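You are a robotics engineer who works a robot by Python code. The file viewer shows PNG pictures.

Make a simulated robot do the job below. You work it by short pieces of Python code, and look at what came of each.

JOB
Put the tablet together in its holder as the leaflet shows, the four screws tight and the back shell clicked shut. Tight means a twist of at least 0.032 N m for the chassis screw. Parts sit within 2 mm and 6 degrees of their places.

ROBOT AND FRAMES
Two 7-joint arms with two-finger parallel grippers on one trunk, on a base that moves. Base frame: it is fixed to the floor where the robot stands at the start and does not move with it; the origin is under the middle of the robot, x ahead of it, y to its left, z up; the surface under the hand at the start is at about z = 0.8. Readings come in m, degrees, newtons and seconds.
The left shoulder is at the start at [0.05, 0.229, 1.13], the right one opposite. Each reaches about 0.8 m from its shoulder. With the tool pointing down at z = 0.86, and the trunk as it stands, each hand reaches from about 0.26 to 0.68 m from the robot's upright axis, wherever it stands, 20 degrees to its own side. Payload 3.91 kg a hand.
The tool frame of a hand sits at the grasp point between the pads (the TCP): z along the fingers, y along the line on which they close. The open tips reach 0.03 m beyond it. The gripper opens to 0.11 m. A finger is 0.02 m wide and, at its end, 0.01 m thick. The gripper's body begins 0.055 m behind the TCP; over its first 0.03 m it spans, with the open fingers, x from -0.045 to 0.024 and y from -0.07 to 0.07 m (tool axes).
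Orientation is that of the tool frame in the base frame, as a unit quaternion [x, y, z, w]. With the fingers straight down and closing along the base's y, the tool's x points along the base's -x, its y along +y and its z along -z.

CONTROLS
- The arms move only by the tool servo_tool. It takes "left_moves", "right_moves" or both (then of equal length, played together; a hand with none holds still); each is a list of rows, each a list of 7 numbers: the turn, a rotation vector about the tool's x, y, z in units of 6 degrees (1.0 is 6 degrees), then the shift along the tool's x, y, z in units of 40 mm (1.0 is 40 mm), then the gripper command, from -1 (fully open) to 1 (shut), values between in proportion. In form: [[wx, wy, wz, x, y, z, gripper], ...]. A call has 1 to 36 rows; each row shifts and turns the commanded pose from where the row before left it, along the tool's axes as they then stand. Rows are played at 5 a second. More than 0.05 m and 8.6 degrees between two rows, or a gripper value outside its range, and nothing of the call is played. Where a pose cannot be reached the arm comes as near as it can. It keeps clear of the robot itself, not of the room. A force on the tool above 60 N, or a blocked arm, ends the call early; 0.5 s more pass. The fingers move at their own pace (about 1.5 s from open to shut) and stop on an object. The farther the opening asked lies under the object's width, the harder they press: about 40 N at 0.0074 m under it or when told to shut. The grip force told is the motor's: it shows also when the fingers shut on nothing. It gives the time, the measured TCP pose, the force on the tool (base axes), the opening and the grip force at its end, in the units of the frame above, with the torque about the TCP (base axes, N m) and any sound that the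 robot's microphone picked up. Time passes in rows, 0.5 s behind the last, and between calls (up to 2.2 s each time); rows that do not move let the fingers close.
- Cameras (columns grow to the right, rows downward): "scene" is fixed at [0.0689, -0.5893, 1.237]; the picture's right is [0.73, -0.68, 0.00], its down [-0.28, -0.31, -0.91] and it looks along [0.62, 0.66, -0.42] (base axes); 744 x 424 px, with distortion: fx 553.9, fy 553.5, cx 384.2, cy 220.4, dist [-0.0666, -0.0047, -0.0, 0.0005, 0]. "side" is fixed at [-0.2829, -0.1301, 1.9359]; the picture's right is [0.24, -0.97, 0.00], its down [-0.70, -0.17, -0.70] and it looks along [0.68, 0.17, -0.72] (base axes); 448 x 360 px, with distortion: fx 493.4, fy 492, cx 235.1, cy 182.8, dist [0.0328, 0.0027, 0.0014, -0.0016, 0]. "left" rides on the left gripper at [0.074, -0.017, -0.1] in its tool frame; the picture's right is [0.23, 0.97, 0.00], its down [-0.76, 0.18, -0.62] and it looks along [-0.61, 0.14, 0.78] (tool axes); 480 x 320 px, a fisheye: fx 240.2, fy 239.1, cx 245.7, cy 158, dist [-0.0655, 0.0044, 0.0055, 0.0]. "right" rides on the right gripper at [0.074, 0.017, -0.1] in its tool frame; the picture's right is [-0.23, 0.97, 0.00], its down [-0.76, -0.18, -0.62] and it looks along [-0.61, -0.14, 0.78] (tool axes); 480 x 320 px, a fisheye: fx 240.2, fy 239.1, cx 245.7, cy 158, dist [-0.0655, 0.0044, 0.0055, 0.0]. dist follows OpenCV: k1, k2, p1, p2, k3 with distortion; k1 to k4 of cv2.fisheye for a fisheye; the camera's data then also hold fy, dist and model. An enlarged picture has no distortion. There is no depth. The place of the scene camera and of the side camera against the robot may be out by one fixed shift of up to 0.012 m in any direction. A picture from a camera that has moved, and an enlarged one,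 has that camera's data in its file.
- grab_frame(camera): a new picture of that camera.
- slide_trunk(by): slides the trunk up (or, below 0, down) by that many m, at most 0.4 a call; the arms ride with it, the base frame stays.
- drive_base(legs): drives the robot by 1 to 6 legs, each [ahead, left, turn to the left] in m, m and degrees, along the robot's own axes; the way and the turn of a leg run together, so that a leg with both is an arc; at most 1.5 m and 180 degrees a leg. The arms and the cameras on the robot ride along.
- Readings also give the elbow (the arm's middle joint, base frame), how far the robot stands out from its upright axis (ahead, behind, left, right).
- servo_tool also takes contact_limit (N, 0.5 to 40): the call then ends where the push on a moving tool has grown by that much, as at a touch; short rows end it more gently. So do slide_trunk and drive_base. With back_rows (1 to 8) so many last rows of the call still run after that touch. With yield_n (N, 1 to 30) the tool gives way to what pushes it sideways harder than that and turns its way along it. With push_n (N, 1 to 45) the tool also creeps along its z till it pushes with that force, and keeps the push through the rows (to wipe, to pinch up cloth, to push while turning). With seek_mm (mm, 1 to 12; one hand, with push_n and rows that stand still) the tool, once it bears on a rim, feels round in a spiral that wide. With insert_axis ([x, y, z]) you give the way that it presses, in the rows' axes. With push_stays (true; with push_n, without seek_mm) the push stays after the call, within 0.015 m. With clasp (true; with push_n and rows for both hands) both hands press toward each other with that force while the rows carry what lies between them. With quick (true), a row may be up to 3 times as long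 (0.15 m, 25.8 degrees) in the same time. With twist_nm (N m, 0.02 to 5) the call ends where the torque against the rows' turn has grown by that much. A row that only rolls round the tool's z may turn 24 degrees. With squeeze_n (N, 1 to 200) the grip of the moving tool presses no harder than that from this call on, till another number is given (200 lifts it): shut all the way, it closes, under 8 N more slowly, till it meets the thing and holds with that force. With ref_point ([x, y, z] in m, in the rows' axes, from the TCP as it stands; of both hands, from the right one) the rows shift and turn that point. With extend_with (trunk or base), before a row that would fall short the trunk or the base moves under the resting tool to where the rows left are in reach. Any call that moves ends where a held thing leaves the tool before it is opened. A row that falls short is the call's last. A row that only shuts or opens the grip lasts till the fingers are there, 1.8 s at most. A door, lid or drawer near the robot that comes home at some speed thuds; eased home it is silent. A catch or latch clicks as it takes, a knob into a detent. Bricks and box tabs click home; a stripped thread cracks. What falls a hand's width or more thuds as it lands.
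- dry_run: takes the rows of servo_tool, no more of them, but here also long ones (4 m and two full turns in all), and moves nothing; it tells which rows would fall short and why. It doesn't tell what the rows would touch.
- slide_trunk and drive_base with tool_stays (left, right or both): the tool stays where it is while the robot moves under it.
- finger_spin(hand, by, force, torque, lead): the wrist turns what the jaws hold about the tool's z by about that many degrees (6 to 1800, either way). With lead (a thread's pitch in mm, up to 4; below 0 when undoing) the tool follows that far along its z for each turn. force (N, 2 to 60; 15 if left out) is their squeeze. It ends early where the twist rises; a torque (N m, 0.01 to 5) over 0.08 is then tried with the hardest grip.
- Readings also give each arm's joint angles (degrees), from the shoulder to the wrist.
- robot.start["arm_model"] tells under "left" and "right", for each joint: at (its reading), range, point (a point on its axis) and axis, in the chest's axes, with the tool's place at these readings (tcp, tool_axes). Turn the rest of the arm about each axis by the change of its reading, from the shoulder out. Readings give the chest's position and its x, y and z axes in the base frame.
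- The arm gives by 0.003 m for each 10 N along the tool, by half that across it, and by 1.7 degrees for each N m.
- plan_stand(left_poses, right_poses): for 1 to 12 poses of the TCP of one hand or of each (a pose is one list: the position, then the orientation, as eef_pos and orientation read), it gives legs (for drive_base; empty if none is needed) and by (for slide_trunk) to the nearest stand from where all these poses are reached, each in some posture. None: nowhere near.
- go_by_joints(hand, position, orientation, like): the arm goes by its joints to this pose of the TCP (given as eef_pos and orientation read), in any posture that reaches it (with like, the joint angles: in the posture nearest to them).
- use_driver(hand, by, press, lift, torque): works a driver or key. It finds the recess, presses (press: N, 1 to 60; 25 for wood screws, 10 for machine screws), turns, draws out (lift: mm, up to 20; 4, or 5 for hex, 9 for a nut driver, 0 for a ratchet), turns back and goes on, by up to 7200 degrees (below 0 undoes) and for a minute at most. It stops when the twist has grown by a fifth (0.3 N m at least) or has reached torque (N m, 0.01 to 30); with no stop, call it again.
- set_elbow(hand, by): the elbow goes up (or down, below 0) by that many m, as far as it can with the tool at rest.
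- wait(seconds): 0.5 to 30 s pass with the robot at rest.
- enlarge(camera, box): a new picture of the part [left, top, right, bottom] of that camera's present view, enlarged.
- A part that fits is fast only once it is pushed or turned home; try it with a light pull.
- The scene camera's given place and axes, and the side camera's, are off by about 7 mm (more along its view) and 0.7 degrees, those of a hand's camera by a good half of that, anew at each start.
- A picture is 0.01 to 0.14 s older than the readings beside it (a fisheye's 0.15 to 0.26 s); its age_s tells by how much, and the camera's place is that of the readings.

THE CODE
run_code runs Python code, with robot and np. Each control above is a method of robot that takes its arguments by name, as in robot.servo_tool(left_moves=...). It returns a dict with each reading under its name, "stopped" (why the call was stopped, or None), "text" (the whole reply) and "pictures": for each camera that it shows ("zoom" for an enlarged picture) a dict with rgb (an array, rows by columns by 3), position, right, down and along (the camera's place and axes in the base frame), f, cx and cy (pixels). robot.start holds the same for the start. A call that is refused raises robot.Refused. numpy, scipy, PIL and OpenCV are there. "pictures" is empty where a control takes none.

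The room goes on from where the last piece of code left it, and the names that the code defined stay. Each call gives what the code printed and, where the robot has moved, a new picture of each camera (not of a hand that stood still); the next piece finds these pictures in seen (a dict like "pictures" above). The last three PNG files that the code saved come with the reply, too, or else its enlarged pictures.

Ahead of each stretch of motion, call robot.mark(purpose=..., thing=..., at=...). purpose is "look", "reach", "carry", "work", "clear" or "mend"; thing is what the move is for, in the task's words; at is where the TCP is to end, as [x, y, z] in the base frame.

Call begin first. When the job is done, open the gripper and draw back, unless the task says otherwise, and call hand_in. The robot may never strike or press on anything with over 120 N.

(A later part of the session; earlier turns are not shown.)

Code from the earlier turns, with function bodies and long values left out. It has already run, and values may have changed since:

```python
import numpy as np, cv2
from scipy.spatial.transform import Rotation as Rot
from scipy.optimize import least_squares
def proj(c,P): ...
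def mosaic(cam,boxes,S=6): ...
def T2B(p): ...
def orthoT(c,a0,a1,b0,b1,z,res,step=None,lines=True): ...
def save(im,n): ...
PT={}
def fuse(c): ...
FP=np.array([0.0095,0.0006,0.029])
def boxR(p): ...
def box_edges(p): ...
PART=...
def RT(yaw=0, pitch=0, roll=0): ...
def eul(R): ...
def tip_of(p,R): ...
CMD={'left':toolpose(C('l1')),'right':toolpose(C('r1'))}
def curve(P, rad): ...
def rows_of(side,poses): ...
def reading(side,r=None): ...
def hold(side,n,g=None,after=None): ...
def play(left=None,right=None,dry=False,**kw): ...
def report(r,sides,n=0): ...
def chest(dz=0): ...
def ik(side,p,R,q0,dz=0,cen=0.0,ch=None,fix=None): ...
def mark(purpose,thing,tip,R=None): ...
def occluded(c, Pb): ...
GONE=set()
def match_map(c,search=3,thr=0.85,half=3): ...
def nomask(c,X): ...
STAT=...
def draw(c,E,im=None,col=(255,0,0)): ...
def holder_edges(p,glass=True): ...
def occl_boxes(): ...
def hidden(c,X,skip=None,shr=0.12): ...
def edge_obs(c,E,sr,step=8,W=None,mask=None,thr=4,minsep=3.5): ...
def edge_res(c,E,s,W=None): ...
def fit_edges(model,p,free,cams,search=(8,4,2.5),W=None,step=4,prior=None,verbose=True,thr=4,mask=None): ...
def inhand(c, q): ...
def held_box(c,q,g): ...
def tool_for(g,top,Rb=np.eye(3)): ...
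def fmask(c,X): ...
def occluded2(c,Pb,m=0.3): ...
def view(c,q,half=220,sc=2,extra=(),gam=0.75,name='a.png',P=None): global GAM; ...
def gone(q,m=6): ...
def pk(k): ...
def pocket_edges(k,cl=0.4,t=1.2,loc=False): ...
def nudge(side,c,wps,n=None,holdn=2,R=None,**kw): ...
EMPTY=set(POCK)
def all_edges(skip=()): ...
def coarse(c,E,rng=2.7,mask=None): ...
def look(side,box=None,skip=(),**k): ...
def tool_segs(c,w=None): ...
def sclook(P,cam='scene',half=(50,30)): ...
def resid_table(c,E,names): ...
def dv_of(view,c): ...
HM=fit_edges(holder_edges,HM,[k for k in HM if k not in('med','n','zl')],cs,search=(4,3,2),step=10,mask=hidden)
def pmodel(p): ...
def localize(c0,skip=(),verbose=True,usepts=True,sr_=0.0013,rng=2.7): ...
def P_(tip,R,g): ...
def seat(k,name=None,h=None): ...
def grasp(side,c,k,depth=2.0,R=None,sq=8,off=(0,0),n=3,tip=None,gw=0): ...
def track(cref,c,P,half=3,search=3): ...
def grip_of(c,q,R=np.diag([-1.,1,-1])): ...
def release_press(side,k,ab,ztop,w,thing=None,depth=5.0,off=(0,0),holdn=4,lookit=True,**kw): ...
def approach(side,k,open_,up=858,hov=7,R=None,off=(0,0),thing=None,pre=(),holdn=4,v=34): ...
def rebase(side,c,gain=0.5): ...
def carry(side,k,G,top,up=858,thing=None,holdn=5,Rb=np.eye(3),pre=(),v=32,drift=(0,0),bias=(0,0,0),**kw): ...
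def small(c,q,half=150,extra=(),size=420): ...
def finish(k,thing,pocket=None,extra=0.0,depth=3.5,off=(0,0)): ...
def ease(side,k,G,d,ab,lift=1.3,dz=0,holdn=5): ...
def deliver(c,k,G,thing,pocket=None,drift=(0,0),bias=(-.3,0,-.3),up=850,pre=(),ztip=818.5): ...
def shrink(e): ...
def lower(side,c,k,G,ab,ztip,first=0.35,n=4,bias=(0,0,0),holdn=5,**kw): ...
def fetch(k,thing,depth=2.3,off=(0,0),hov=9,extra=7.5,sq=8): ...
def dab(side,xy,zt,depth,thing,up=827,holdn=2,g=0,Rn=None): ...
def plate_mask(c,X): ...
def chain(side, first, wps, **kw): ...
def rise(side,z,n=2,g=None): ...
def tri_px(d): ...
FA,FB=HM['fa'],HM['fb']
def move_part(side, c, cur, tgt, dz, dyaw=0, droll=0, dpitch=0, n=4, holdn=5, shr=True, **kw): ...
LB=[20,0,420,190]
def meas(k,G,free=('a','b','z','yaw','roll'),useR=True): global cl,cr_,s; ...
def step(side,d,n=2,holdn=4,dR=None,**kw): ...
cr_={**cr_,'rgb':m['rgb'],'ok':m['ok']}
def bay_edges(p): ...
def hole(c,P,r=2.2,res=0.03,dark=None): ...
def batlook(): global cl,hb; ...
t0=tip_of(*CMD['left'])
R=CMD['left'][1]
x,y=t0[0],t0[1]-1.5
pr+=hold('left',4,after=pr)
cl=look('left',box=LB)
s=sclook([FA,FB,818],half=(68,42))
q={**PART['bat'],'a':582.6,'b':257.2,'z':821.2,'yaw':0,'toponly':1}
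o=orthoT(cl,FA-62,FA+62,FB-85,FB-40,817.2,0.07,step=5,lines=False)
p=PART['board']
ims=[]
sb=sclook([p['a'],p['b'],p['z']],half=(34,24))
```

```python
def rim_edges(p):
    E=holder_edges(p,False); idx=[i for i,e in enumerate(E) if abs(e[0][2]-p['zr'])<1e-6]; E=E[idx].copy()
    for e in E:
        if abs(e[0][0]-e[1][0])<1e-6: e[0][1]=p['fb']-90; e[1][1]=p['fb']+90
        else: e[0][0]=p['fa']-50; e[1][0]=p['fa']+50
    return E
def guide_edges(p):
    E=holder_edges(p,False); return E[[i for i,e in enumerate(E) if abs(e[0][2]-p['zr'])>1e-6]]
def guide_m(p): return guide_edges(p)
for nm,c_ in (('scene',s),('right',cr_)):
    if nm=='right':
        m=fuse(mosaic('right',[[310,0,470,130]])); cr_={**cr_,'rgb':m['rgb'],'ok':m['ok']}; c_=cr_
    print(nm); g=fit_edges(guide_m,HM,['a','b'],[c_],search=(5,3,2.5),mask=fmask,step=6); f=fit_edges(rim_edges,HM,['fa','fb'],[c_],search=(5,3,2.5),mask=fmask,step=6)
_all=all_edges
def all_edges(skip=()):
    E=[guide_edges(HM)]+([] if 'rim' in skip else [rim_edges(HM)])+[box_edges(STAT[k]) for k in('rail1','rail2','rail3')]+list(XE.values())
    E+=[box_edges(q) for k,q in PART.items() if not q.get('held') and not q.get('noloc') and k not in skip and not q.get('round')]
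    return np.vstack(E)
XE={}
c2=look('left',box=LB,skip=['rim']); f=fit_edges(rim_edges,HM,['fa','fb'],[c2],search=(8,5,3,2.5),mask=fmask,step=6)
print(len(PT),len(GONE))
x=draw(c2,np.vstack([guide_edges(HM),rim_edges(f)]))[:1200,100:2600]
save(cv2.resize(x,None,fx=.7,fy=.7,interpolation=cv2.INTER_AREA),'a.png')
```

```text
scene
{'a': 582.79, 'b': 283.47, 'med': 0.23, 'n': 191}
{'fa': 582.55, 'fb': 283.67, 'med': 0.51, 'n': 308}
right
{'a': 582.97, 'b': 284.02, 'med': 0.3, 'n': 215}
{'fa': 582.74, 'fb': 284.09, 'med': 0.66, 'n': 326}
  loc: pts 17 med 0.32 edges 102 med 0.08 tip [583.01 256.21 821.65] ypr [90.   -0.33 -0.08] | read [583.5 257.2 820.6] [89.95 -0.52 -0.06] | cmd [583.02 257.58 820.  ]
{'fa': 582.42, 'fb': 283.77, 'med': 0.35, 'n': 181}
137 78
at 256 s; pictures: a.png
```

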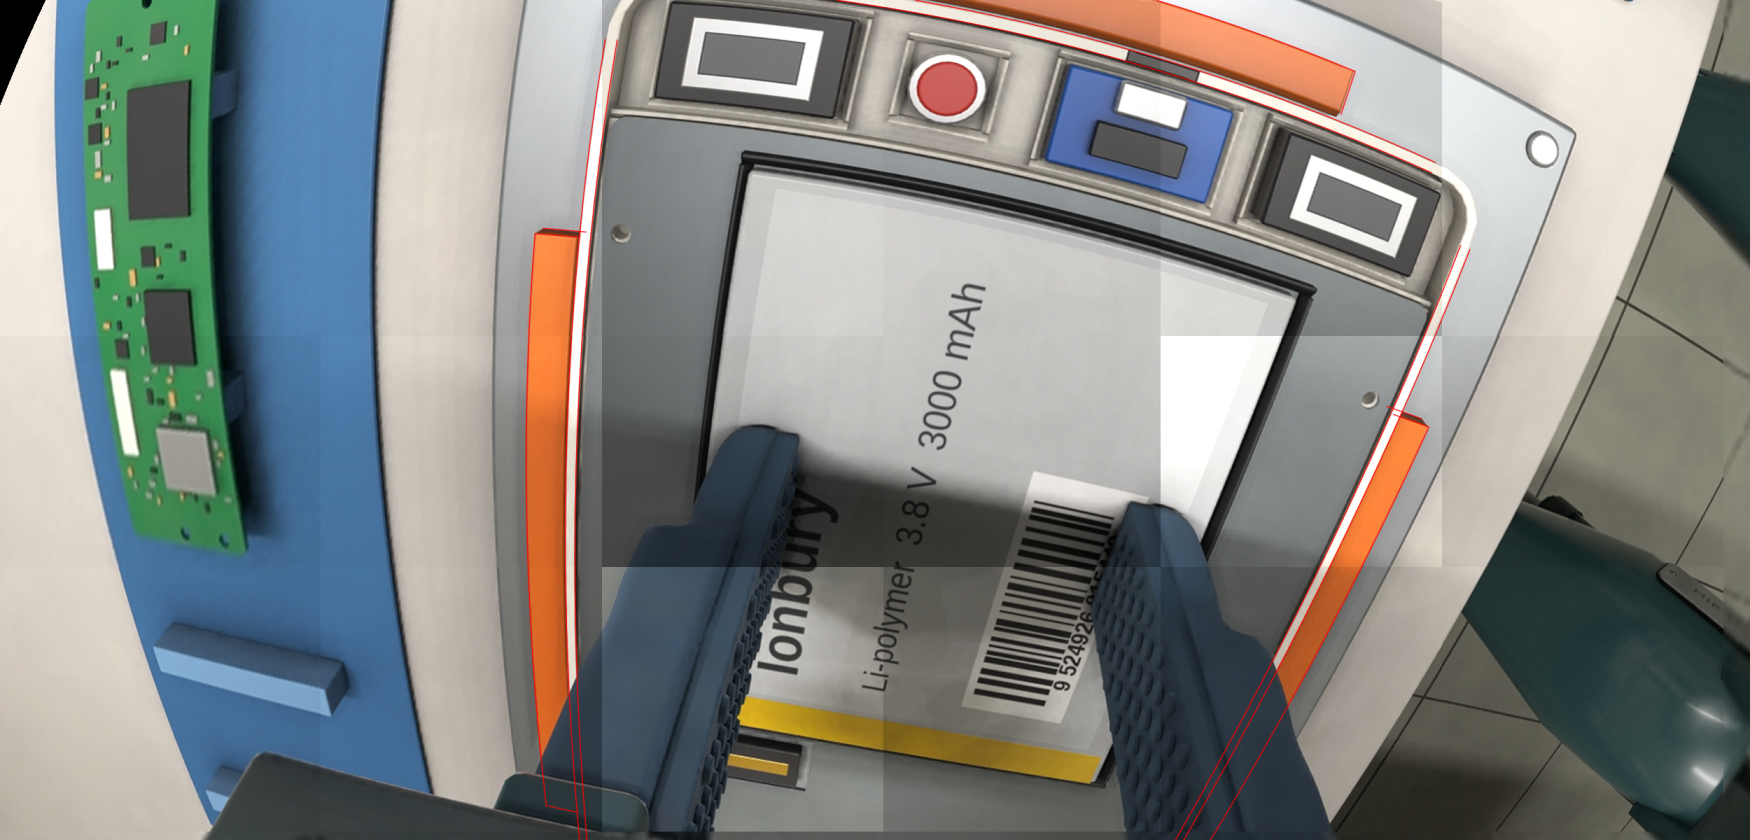

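```python
FA,FB=582.45,283.85; HM['fa'],HM['fb']=FA,FB
PART['board'].update(a=735.8,b=236.2,z=812.7,la=36,lb=115,h=1.2,yaw=0)
p=PART['board']; RB=RT(90); t=np.array([p['a'],p['b'],p['z']]); t0=tip_of(*CMD['left'])
mark('reach','main board',t-[0,0,.5],RB)
pr=chain('left',rise('left',830,n=2),[([t0[0]+12,t0[1],840],None,46),([t[0],t[1],840],RB,46),(t+[0,0,6.5],RB,46)],v=32); pr+=hold('left',5,after=pr)
r=play(left=pr)
cl=look('left',box=LB)
def circ(c,P,r=1.5,sr=0.9,pol=0,show=False):
    # centre of a round hole's upper rim on the plane z=P[2]
    P=np.array(P,float); g=cv2.GaussianBlur(c['rgb'].astype(np.float32),(0,0),0.8) if 'blur' not in c or c.get('blur_of') is not c['rgb'] else c['blur']
    c['blur']=g; c['blur_of']=c['rgb']
    th=np.linspace(0,2*np.pi,48,endpoint=False); U=np.stack([np.cos(th),np.sin(th),0*th],1)
    def samp(X):
        uv=proj(c,T2B(X)).astype(np.float32); return cv2.remap(g,uv[...,0].reshape(-1,48),uv[...,1].reshape(-1,48),cv2.INTER_LINEAR).reshape(*X.shape[:-1],3)
    d=np.arange(-sr,sr+1e-6,0.05); A,B=np.meshgrid(d,d,indexing='ij'); O=np.stack([A,B,0*A],-1).reshape(-1,1,3)+P
    o=samp(O+U*(r+0.13)); i=samp(O+U*(r-0.13)); o2=samp(O+U*(r+0.45))
    sc=np.sqrt(np.linalg.norm(o-i,axis=-1)).mean(1)-np.sqrt(np.linalg.norm(o-o2,axis=-1)).mean(1)
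    j=sc.argmax(); return O[j,0],round(float(sc[j]),1)
def holes(c,Ps,r=1.5,sr=2.0,name='b.png'):
    out=[];ims=[]
    for P in Ps:
        Q,sc_=circ(c,P,r,sr); out.append(Q); print('   hole',Q.round(2),sc_,'off',(Q-P)[:2].round(2))
        im=orthoT(c,Q[0]-4,Q[0]+4,Q[1]-4,Q[1]+4,Q[2],0.025)[:320,:320].copy(); cv2.circle(im,(160,160),int(r/0.025),(255,0,0),1); ims.append(im)
    if name: save(np.hstack(ims),name)
    return np.array(out)
BH=lambda p:[np.array([p['a'],p['b'],p['z']])+boxR(p)@np.array([x,y,0]) for x,y in((0,54.5),(-12,54.5),(0,-54.5),(-12,-54.5))]
H=holes(cl,BH(p)); print('spacing',np.linalg.norm(H[0]-H[2]),np.linalg.norm(H[1]-H[3]))
x=draw(cl,box_edges(p))[:1200,100:2600]
save(cv2.resize(x,None,fx=.7,fy=.7,interpolation=cv2.INTER_AREA),'a.png')
```

```text
t 258.6 rows 15 stopped: None ["left joints allow a turn about the tool's z of: [130.0, -220.0]"]
  left tip [735.9 233.4 817. ] cmd [735.8 236.2 819.2] ypr [90.1 -0.1 -0.2] F [ 0.  -0.1  0.6] M [ 0.01  0.02 -0.01] w 46.1 grip 0.1 q [  79    0  -88   46 -100   83  -42]
  loc: pts 14 med 0.85 edges 115 med 0.20 tip [734.75 233.73 817.58] ypr [90.04 -0.09 -0.3 ] | read [735.9 233.9 817.3] [90.11 -0.14 -0.21] | cmd [735.8 236.2 819.2]
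   hole [735.65 290.9  812.7 ] 2.7 off [-0.15  0.2 ]
   hole [723.65 290.8  812.7 ] 2.8 off [-0.15  0.1 ]
   hole [735.7  181.45 812.7 ] 9.6 off [-0.1  -0.25]
   hole [723.7  181.45 812.7 ] 7.9 off [-0.1  -0.25]
spacing 109.45001142073946 109.35001143118369
at 259 s; pictures: scene, left, side, b.png, a.png
```

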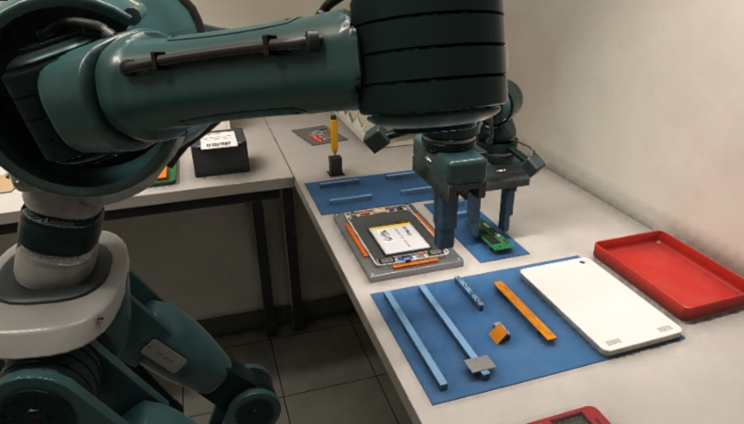

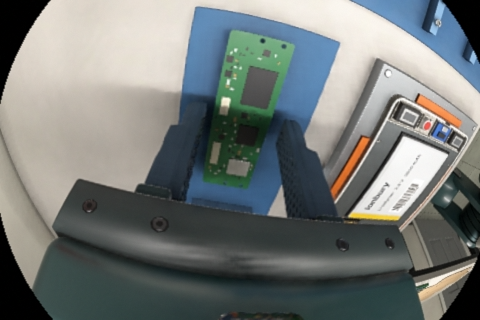

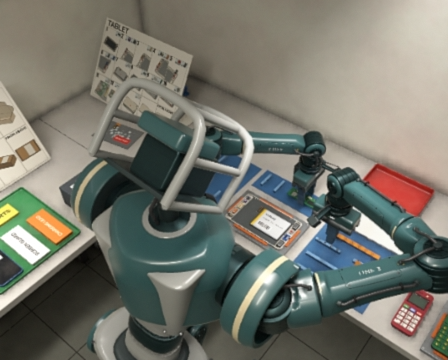

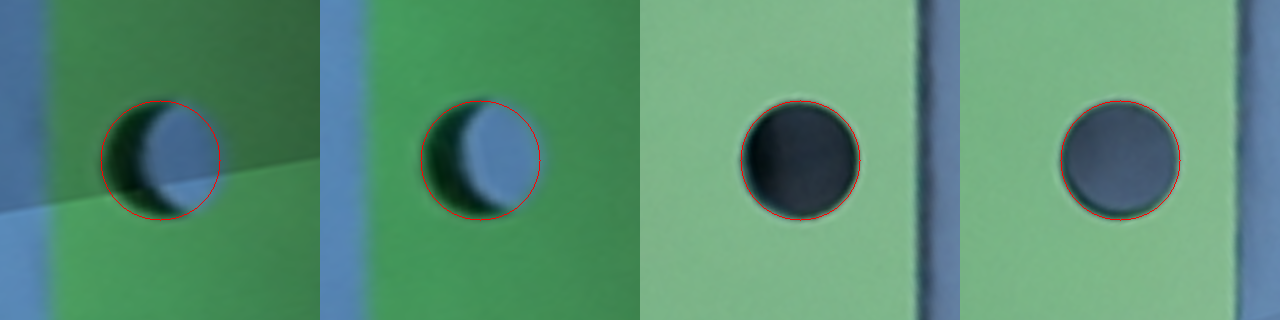

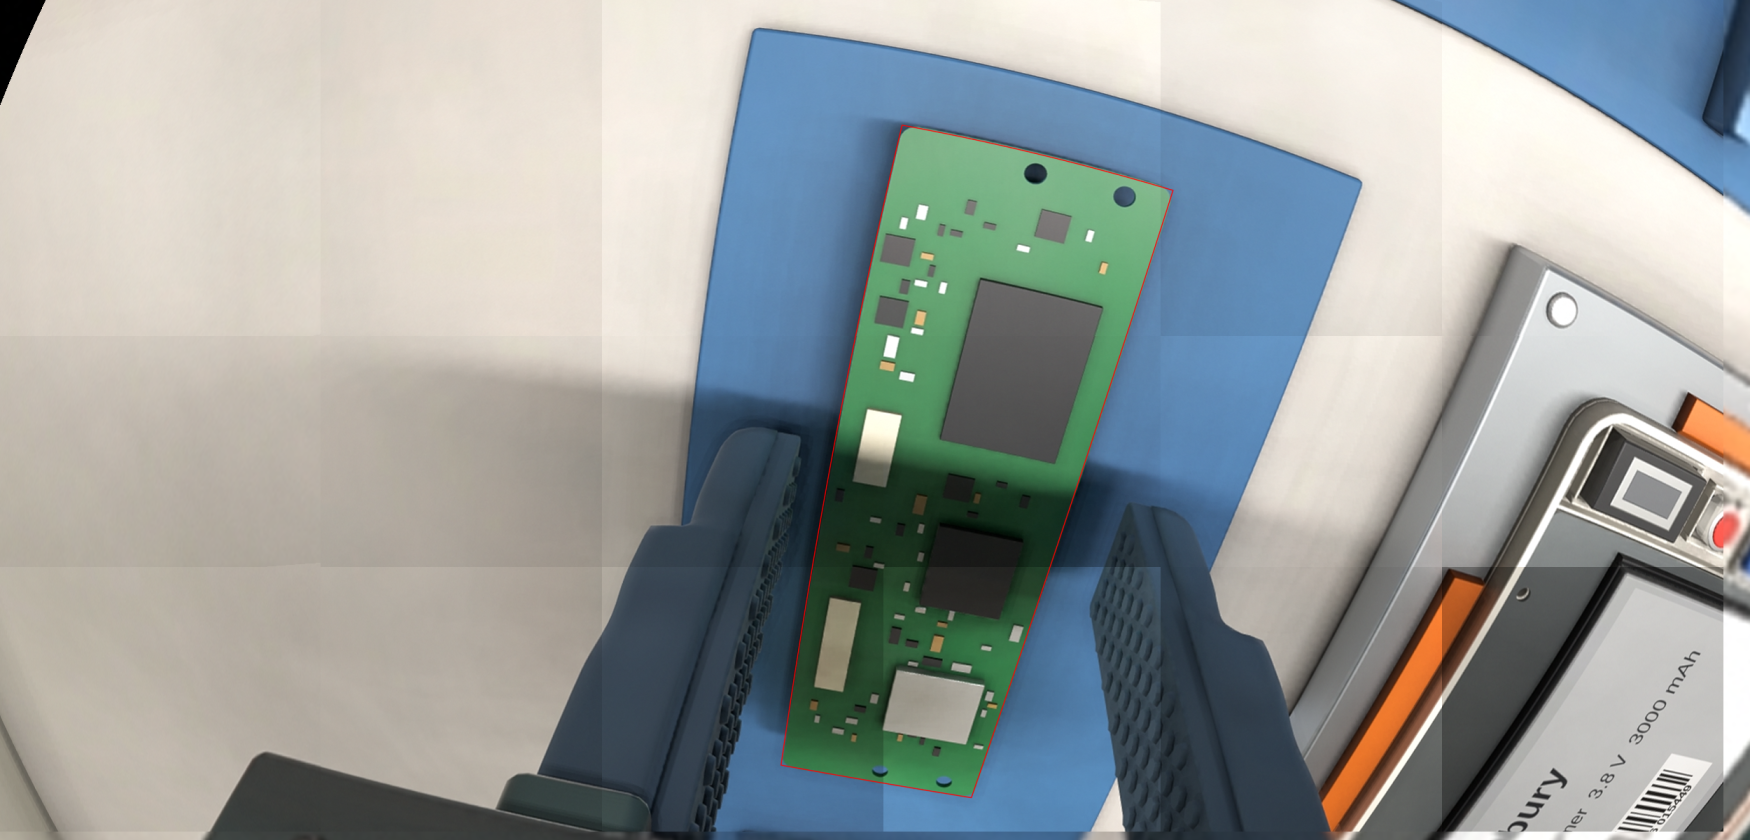

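```python
def boardfit(c,p,idx=(0,1,2,3),sr=1.5,free=('a','b','z','yaw'),name='b.png'):
    Ps=[BH(p)[i] for i in idx]; H=holes(c,Ps,sr=sr,name=name); U=proj(c,T2B(H))
    def res(x):
        q={**p,**dict(zip(free,x))}; return (proj(c,T2B(np.array([BH(q)[i] for i in idx])))-U).ravel()
    sol=least_squares(res,[p[k_] for k_ in free]); q={**p,**dict(zip(free,map(float,sol.x)))}
    print('  board',{k_:round(q[k_],2) for k_ in free},'res',np.abs(sol.fun).max().round(2)); return q
qb=boardfit(cl,p,name=None); print(inhand(cl,qb)['t'])
r=step('left',[0.55,1.5,-4.0],n=3,holdn=4,dR=[0,0.15,0])
cl=look('left',box=LB); qb=boardfit(cl,qb); print(inhand(cl,qb))
```

```text
hole [735.65 290.9  812.7 ] 2.7 off [-0.15  0.2 ]
   hole [723.65 290.8  812.7 ] 2.8 off [-0.15  0.1 ]
   hole [735.7  181.45 812.7 ] 9.6 off [-0.1  -0.25]
   hole [723.7  181.45 812.7 ] 7.9 off [-0.1  -0.25]
  board {'a': 735.74, 'b': 235.88, 'z': 813.17, 'yaw': 0.03} res 0.31
[-2.1379 -0.9749  4.4245]
t 260.1 rows 7 stopped: None ["left joints allow a turn about the tool's z of: [130.0, -220.0]"]
  left tip [735.6 236.9 813.9] cmd [736.4 237.7 815.2] ypr [90.  -0.2  0.1] F [ 0.2 -0.7 -0.7] M [ 0.06 -0.01 -0.06] w 46.1 grip 0.1 q [ 78  -1 -88  44 -99  83 -44]
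  loc: pts 12 med 0.79 edges 111 med 0.15 tip [735.82 236.52 814.  ] ypr [90.   -0.26  0.15] | read [735.7 236.7 814. ] [90.06 -0.28  0.22] | cmd [736.35 237.7  815.2 ]
   hole [735.72 290.38 813.17] 3.0 off [0. 0.]
   hole [723.77 290.37 813.17] 3.0 off [0.05 0.  ]
   hole [735.72 181.38 813.17] 10.3 off [-0.05  0.  ]
   hole [723.77 181.42 813.17] 8.8 off [0.   0.05]
  board {'a': 735.74, 'b': 235.91, 'z': 813.13, 'yaw': -0.0} res 0.33
{'R': array([[-0.0001, -1.    , -0.0045],
       [-1.    ,  0.    ,  0.0027],
       [-0.0027,  0.0045, -1.    ]]), 't': array([0.6173, 0.078 , 0.8675])}
at 260 s; pictures: scene, left, side, b.png
```

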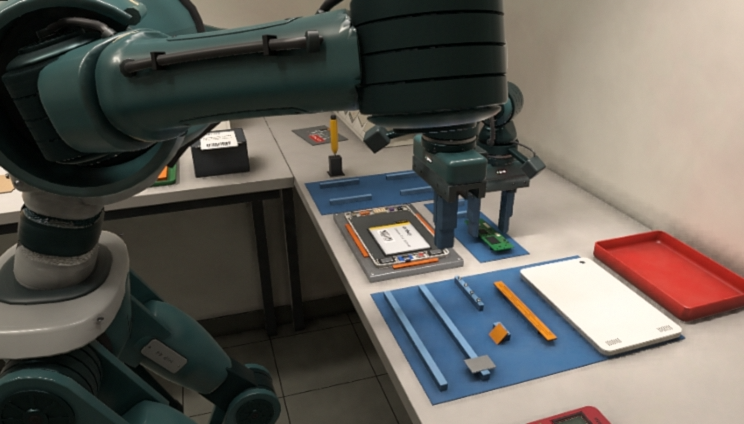

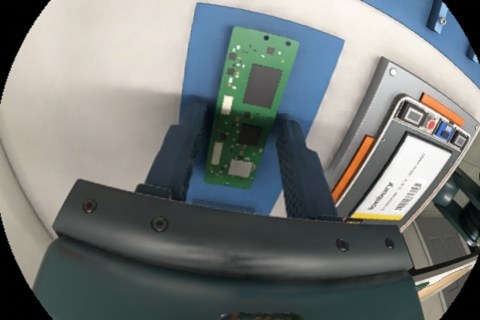

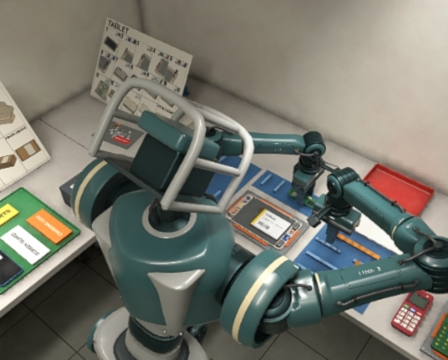

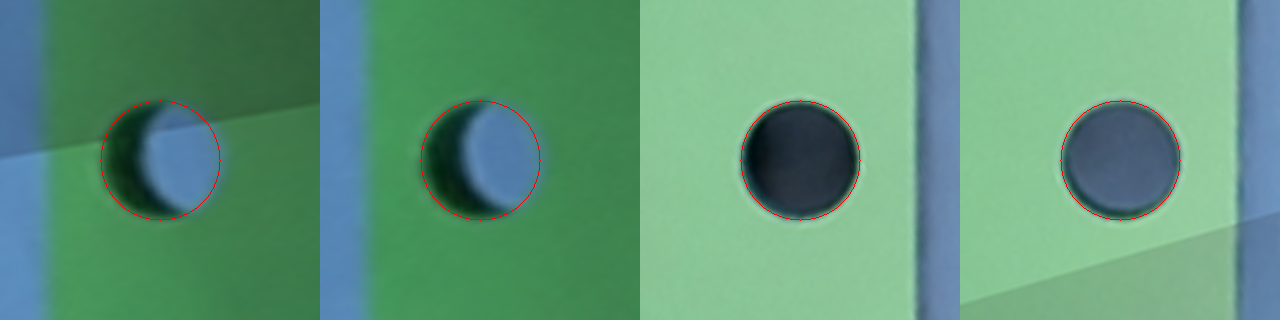

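```python
t0=tip_of(*CMD['left']); R=CMD['left'][1]
pr=[P_(t0+[0,0,-.8],R,41),P_(t0+[0,0,-1.45],R,41)]; pr+=hold('left',3,after=pr)
r=play(left=pr,squeeze_n=10)
cl=look('left',box=LB); qb=boardfit(cl,qb); print(inhand(cl,qb))
```

```text
t 261.5 rows 5 stopped: None ["left joints allow a turn about the tool's z of: [120.0, -220.0]"]
  left tip [735.5 236.3 811.8] cmd [736.4 237.7 813.8] ypr [90.  -0.2  0.1] F [-0.2  0.1  0.2] M [-0.01  0.02 -0.02] w 41.6 grip 0.0 q [  78   -1  -88   44 -100   83  -44]
  loc: pts 12 med 0.87 edges 117 med 0.14 tip [736.14 236.58 812.19] ypr [90.03 -0.21  0.12] | read [736.3 237.  811.3] [90.07 -0.21  0.18] | cmd [736.35 237.7  813.75]
   hole [735.69 290.41 813.13] 3.0 off [-0.05  0.  ]
   hole [723.74 290.41 813.13] 3.0 off [0. 0.]
   hole [735.69 181.36 813.13] 9.8 off [-0.05 -0.05]
   hole [723.79 181.41 813.13] 8.2 off [0.05 0.  ]
  board {'a': 735.73, 'b': 235.89, 'z': 813.14, 'yaw': 0.01} res 0.65
{'R': array([[ 0.0003, -1.    , -0.0037],
       [-1.    , -0.0003,  0.002 ],
       [-0.002 ,  0.0037, -1.    ]]), 't': array([ 0.686 ,  0.4186, -0.9511])}
at 262 s; pictures: scene, left, side, b.png
```

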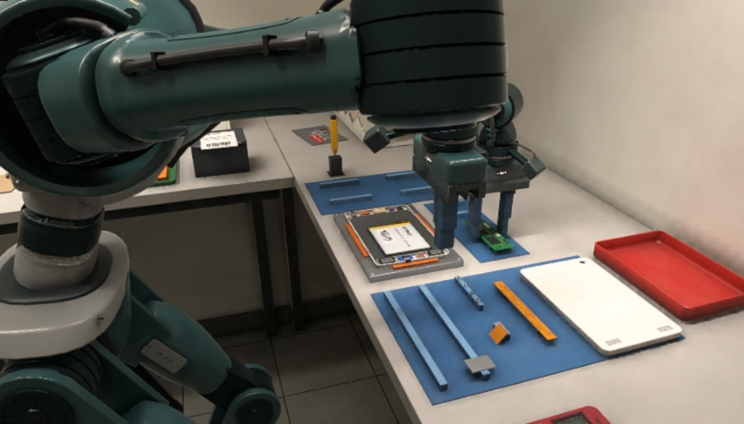

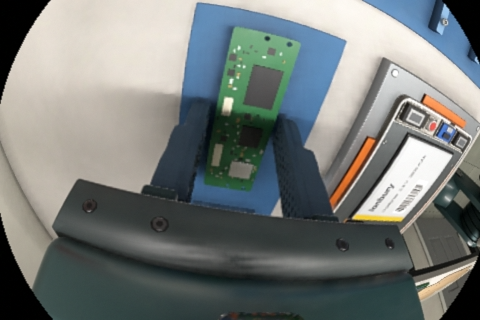

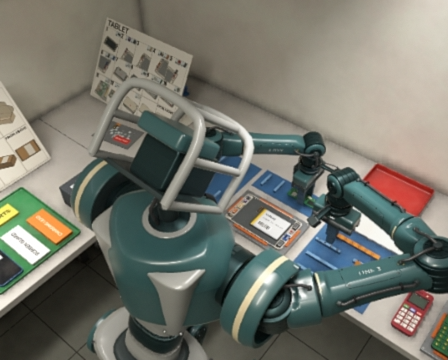

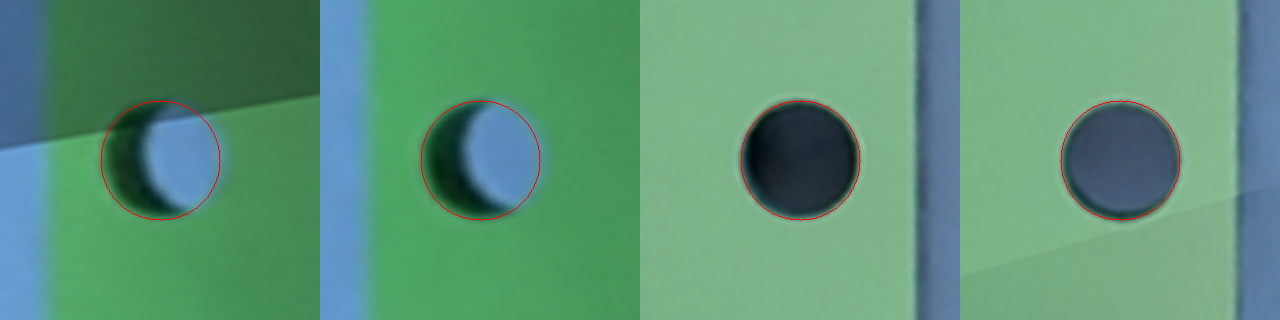

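```python
t0=tip_of(*CMD['left']); R=CMD['left'][1]
pr=[P_(t0+[-.1,0,.45],R,41)]*2+[P_(t0+[-.1,0,.45],R,0)]; pr+=hold('left',2,after=pr)
r=play(left=pr,squeeze_n=10)
cl=look('left',box=LB); qb=boardfit(cl,qb); G=inhand(cl,qb); print(G)
x=draw(cl,box_edges(qb))[:1200,100:2600]
save(cv2.resize(x,None,fx=.7,fy=.7,interpolation=cv2.INTER_AREA),'a.png')
```

```text
t 263.0 rows 5 stopped: None ["left joints allow a turn about the tool's z of: [120.0, -220.0]"]
  left tip [737.2 235.9 812.1] cmd [736.3 237.7 814.2] ypr [90.1 -0.2  0.1] F [ 0.2 -0.5  0.5] M [-0.01  0.03  0.01] w 35.5 grip 10.1 q [ 78  -1 -88  44 -99  83 -44]
  loc: pts 12 med 0.66 edges 111 med 0.50 tip [735.72 236.24 812.46] ypr [90.05 -0.22  0.19] | read [737.8 236.7 812.1] [90.14 -0.24  0.18] | cmd [736.25 237.7  814.2 ]
   hole [735.57 290.54 813.14] 3.1 off [-0.15  0.15]
   hole [723.57 290.53 813.14] 2.9 off [-0.15  0.15]
   hole [735.73 181.19 813.14] 9.7 off [ 0.  -0.2]
   hole [723.73 181.18 813.14] 8.3 off [ 0.  -0.2]
  board {'a': 735.72, 'b': 235.64, 'z': 813.53, 'yaw': 0.09} res 0.24
{'R': array([[-0.0007, -1.    , -0.0038],
       [-1.    ,  0.0007,  0.0034],
       [-0.0034,  0.0038, -1.    ]]), 't': array([ 0.6013,  0.0072, -1.0644])}
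at 263 s; pictures: scene, left, side, b.png, a.png
```

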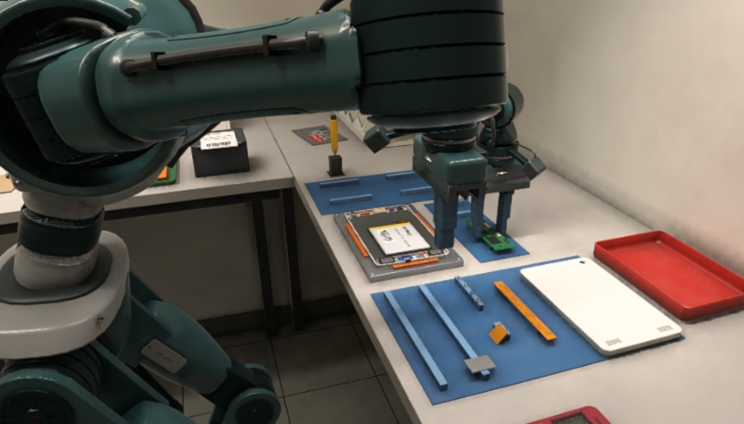

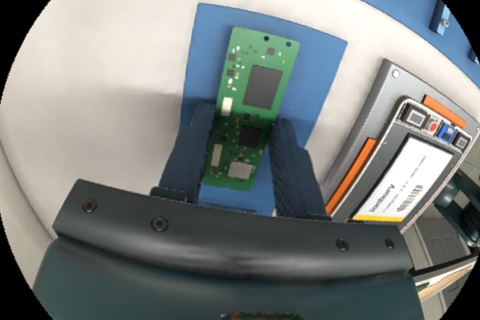

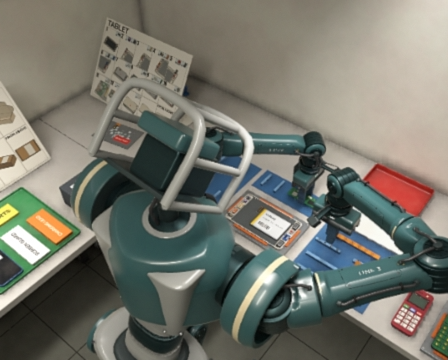

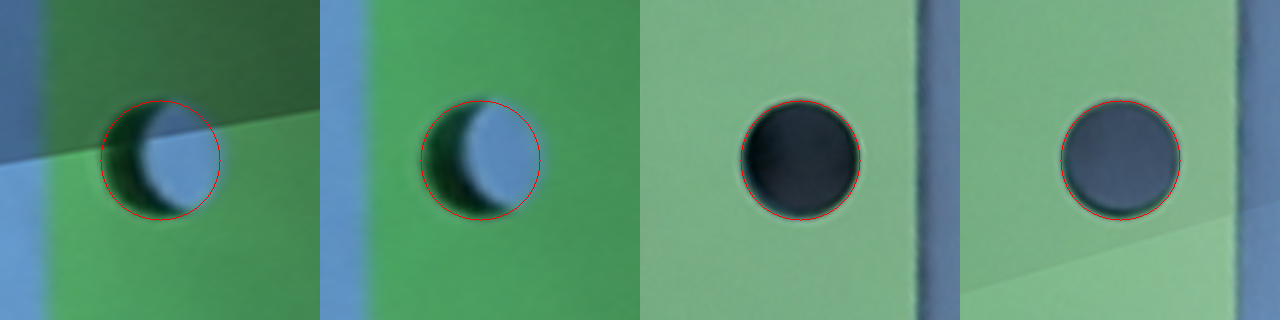

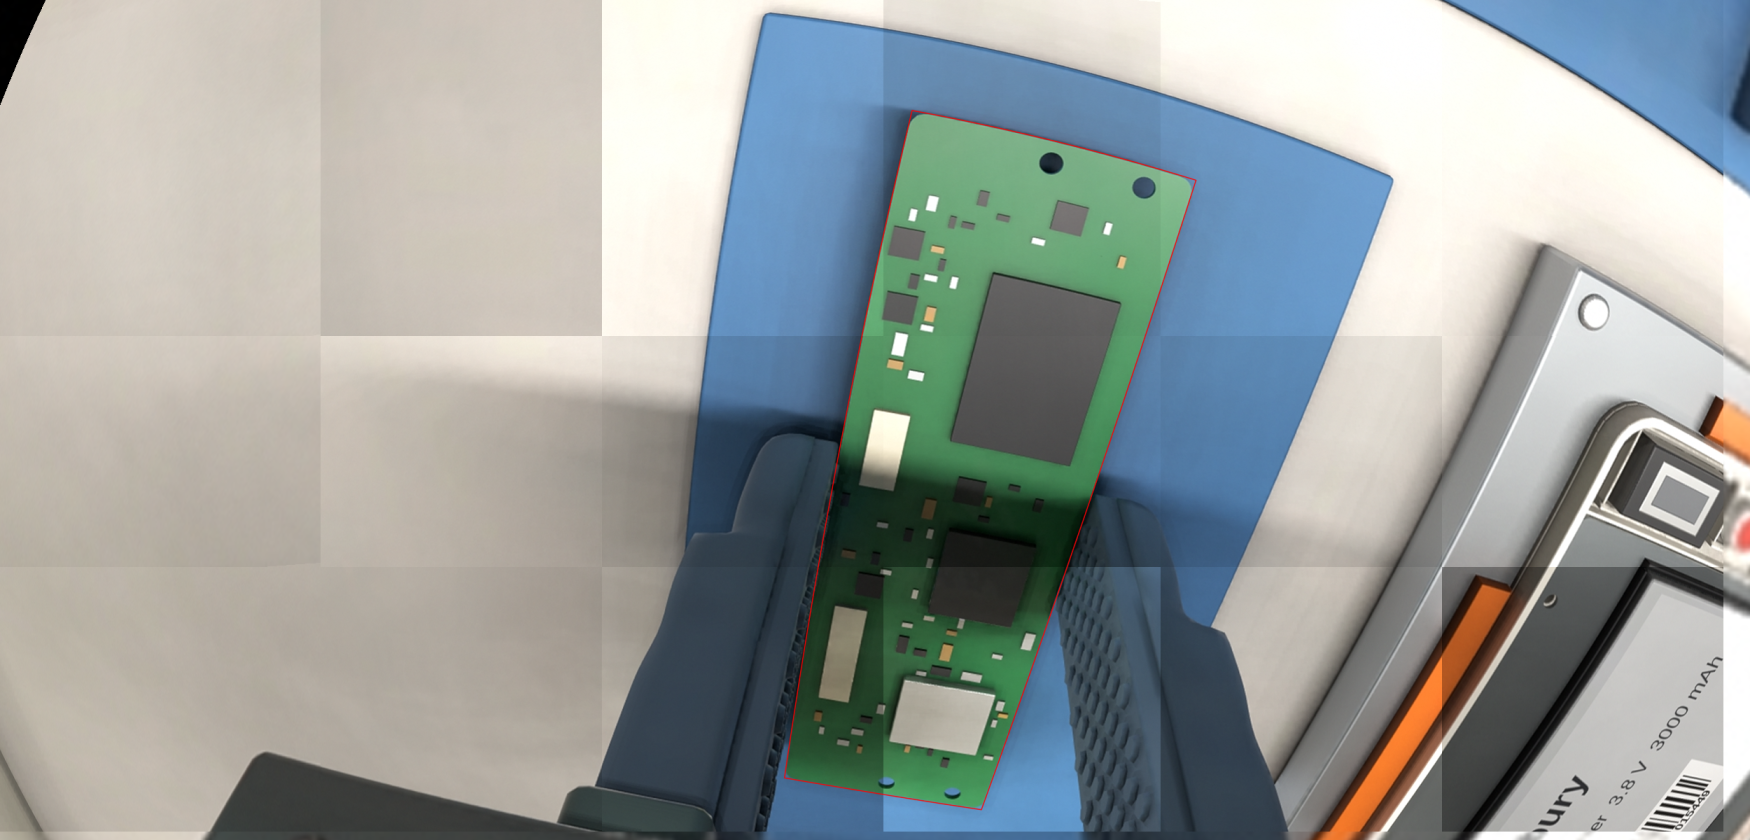

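```python
PART['board'].update(held=1); gone(PART['board']); cbg=cl; qb0=dict(qb)
Rb=Rot.from_euler('z',-90,degrees=True).as_matrix()
BRD=np.array([FA,FB+58])
tip,R=tool_for(G,[*BRD,827.0],Rb); print(tip,eul(R)); t0=tip_of(*CMD['left'])
mark('carry','main board',tip-[0,0,6],R)
pr=chain('left',rise('left',823,n=2),[([t0[0]-8,t0[1]+5,843],None,None),([tip[0],tip[1],843],R,None),(tip,R,None)],v=28,wv=7); pr+=hold('left',5,after=pr)
r=play(left=pr)
cl=look('left',box=LB); hb=held_box(cl,PART['board'],G); print({k_:round(float(hb[k_]),2) for k_ in('a','b','z','yaw','pitch','roll')})
qb=boardfit(cl,hb); print(inhand(cl,qb))
x=draw(cl,np.vstack([box_edges(qb),rim_edges(HM),guide_edges(HM)]))[:1200,100:2600]
save(cv2.resize(x,None,fx=.7,fy=.7,interpolation=cv2.INTER_AREA),'a.png')
```

```text
[583.0553 341.846  825.9378] [-0.0391 -0.2163  0.1944]
t 268.1 rows 25 stopped: None ["left joints allow a turn about the tool's z of: [60.0, -290.0]"]
  left tip [584.2 343.1 823.8] cmd [583.1 341.8 825.9] ypr [ 0.1 -0.3  0.3] F [0.6 0.5 0.1] M [-0.02  0.    0.03] w 35.5 grip 10.0 q [  80   34  -94  106 -101   83 -106]
  loc: pts 3 med 0.43 edges 439 med 0.31 tip [583.34 342.13 824.54] ypr [ 0.1  -0.22  0.31] | read [585.  342.7 823.8] [ 0.1  -0.32  0.31] | cmd [583.06 341.85 825.94]
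{'a': 582.74, 'b': 342.13, 'z': 825.6, 'yaw': -89.86, 'pitch': 0.12, 'roll': 0.01}
   hole [637.24 342.27 825.61] 2.9 off [0. 0.]
   hole [637.21 354.22 825.63] 2.7 off [ 0.   -0.05]
   hole [528.24 342.   825.6 ] 4.4 off [0. 0.]
   hole [528.21 353.95 825.62] 3.5 off [ 0.   -0.05]
  board {'a': 582.74, 'b': 342.11, 'z': 825.59, 'yaw': -89.86} res 0.27
{'R': array([[-0.0007, -1.    , -0.0038],
       [-1.    ,  0.0007,  0.0034],
       [-0.0034,  0.0038, -1.    ]]), 't': array([ 0.5976, -0.0157, -1.0538])}
at 268 s; pictures: scene, left, side, b.png, a.png
```

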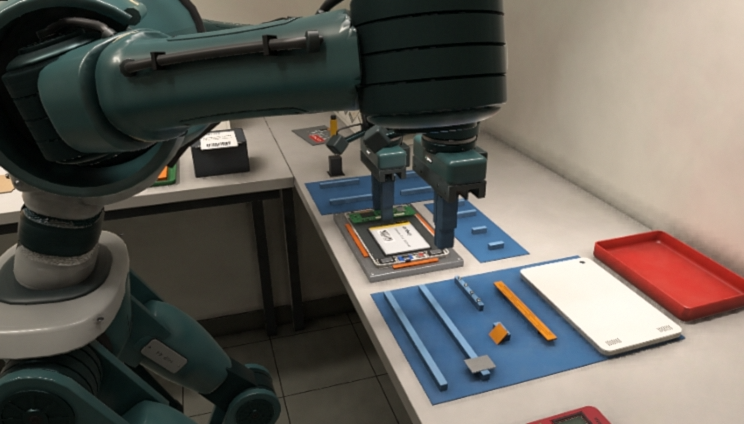

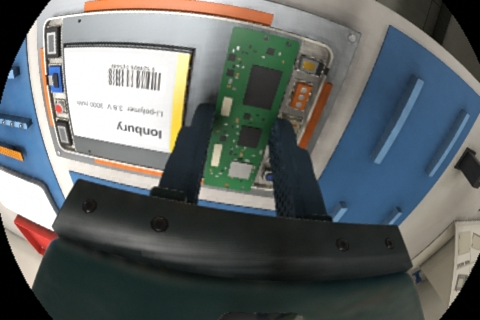

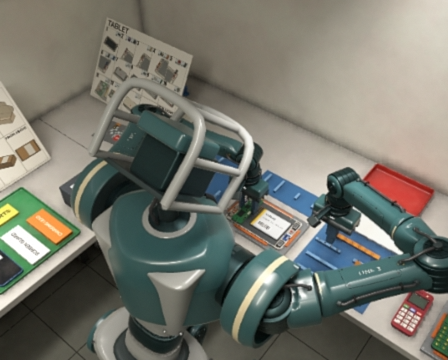

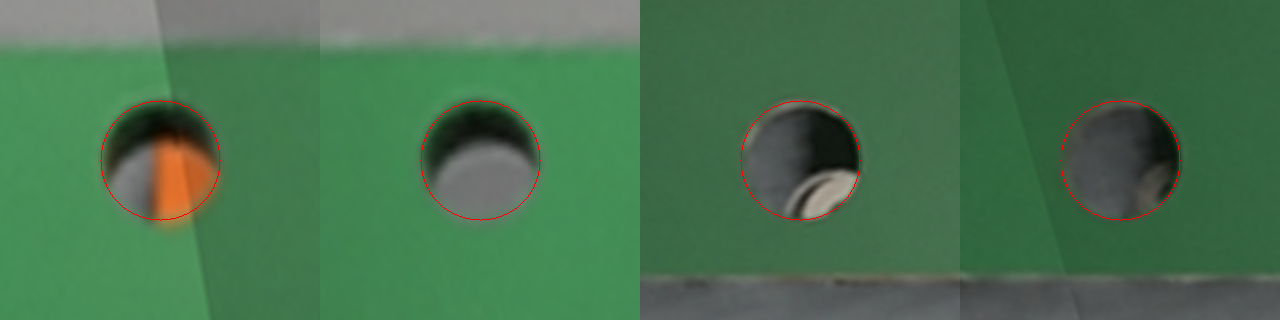

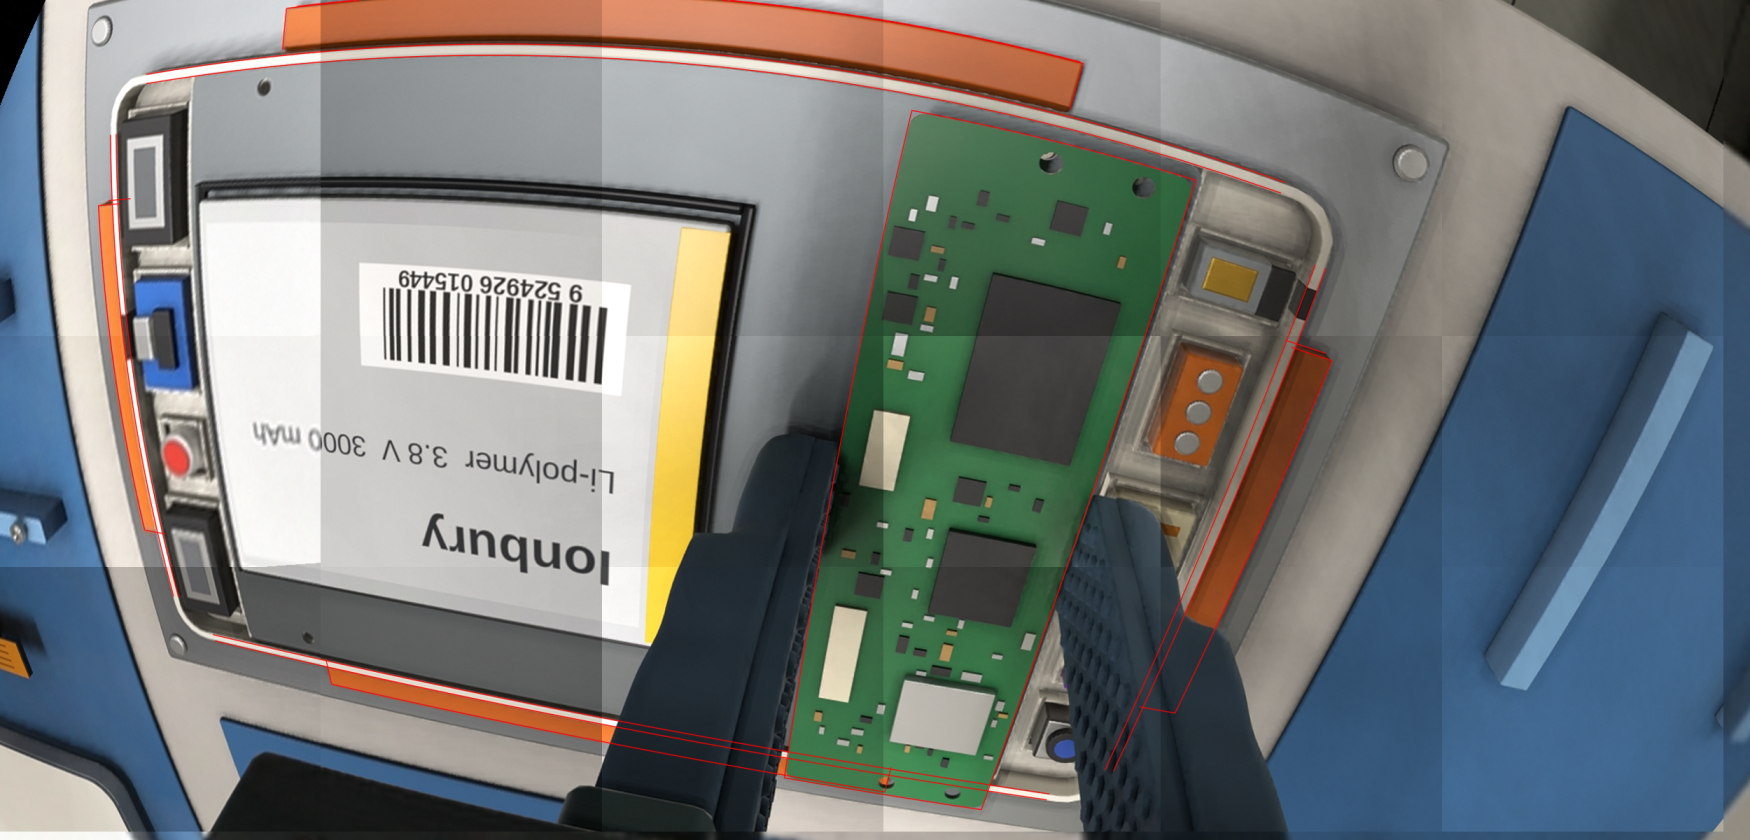

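```python
r=step('left',[-0.15,-0.15,-3.0],n=3,holdn=4,dR=[-0.1,0,-0.1])
def brdlook():
    global cl,qb,s
    cl=look('left',box=LB); hb=held_box(cl,PART['board'],G); print({k_:round(float(hb[k_]),2) for k_ in('a','b','z','yaw','pitch','roll')}); qb=hb
    ims=[]
    for P,z in((BH(hb)[2],817.4),(BH(hb)[3],819.3),(BH(hb)[0],817.4),(BH(hb)[1],819.3)):
        im=orthoT(cl,P[0]-4,P[0]+4,P[1]-4,P[1]+4,z,0.02,step=1)[:400,:400].copy(); im=(255*(im/255.)**0.6).astype(np.uint8); cv2.circle(im,(200,200),75,(255,0,0),1); ims.append(im)
    s=sclook([FA,FB+58,818],half=(50,25))
    v=[view(s,None,half=100,sc=2,P=[FA+u,FB+v_,819],name=None) for u,v_ in((-50,64),(-20,80),(20,80),(50,64))]
    save(np.vstack([np.hstack(ims),np.hstack(v)]),'a.png')
brdlook()
```

```text
t 269.6 rows 7 stopped: None ["left joints allow a turn about the tool's z of: [60.0, -290.0]"]
  left tip [583.8 340.4 822.1] cmd [582.9 341.7 822.9] ypr [ 0.1 -0.3  0.3] F [ 0.6 -0.1  0.1] M [0.   0.01 0.  ] w 35.5 grip 9.5 q [  79   34  -94  106 -102   83 -106]
  loc: pts 3 med 0.46 edges 379 med 0.30 tip [582.71 340.91 821.87] ypr [ 0.1  -0.2   0.33] | read [583.3 341.5 821.9] [ 0.15 -0.3   0.35] | cmd [582.91 341.7  822.94]
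{'a': 582.1, 'b': 340.91, 'z': 822.93, 'yaw': -89.86, 'pitch': 0.14, 'roll': -0.02}
at 270 s; pictures: scene, side, a.png
```

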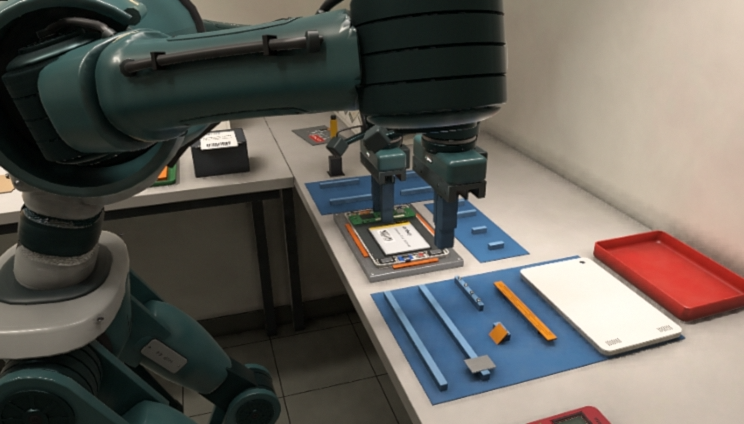

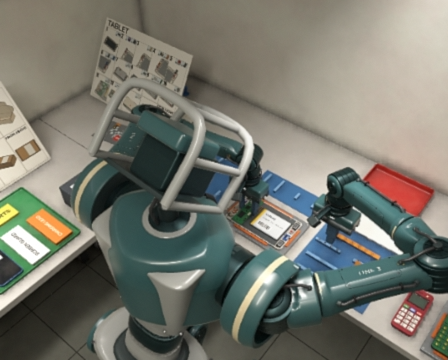

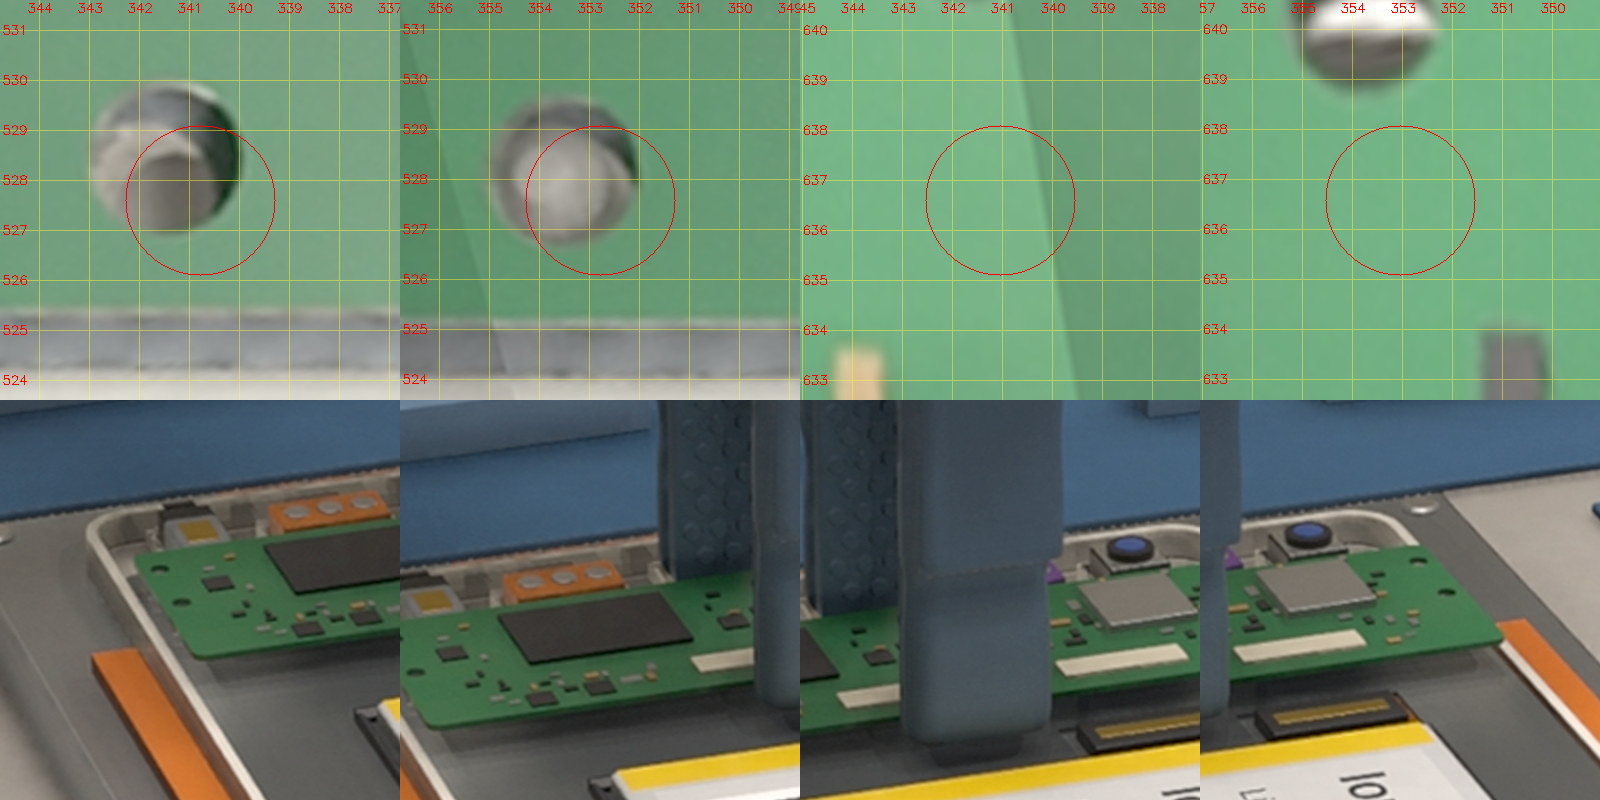

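```python
r=step('left',[0.2,0.55,-1.2],n=2,holdn=4)
brdlook()
```

```text
t 270.9 rows 6 stopped: None ["left joints allow a turn about the tool's z of: [60.0, -290.0]"]
  left tip [582.7 341.1 819.8] cmd [583.1 342.2 821.7] ypr [ 0.1 -0.3  0.3] F [0.9 1.1 1.8] M [ 0.02 -0.04  0.  ] w 35.5 grip 10.1 q [  79   34  -94  106 -102   83 -106]
  loc: pts 3 med 0.38 edges 384 med 0.36 tip [582.31 340.89 820.41] ypr [ 0.08 -0.19  0.31] | read [582.9 341.  820.1] [ 0.06 -0.31  0.31] | cmd [583.11 342.25 821.74]
{'a': 581.7, 'b': 340.89, 'z': 821.47, 'yaw': -89.88, 'pitch': 0.12, 'roll': -0.03}
at 271 s; pictures: scene, side, a.png
```

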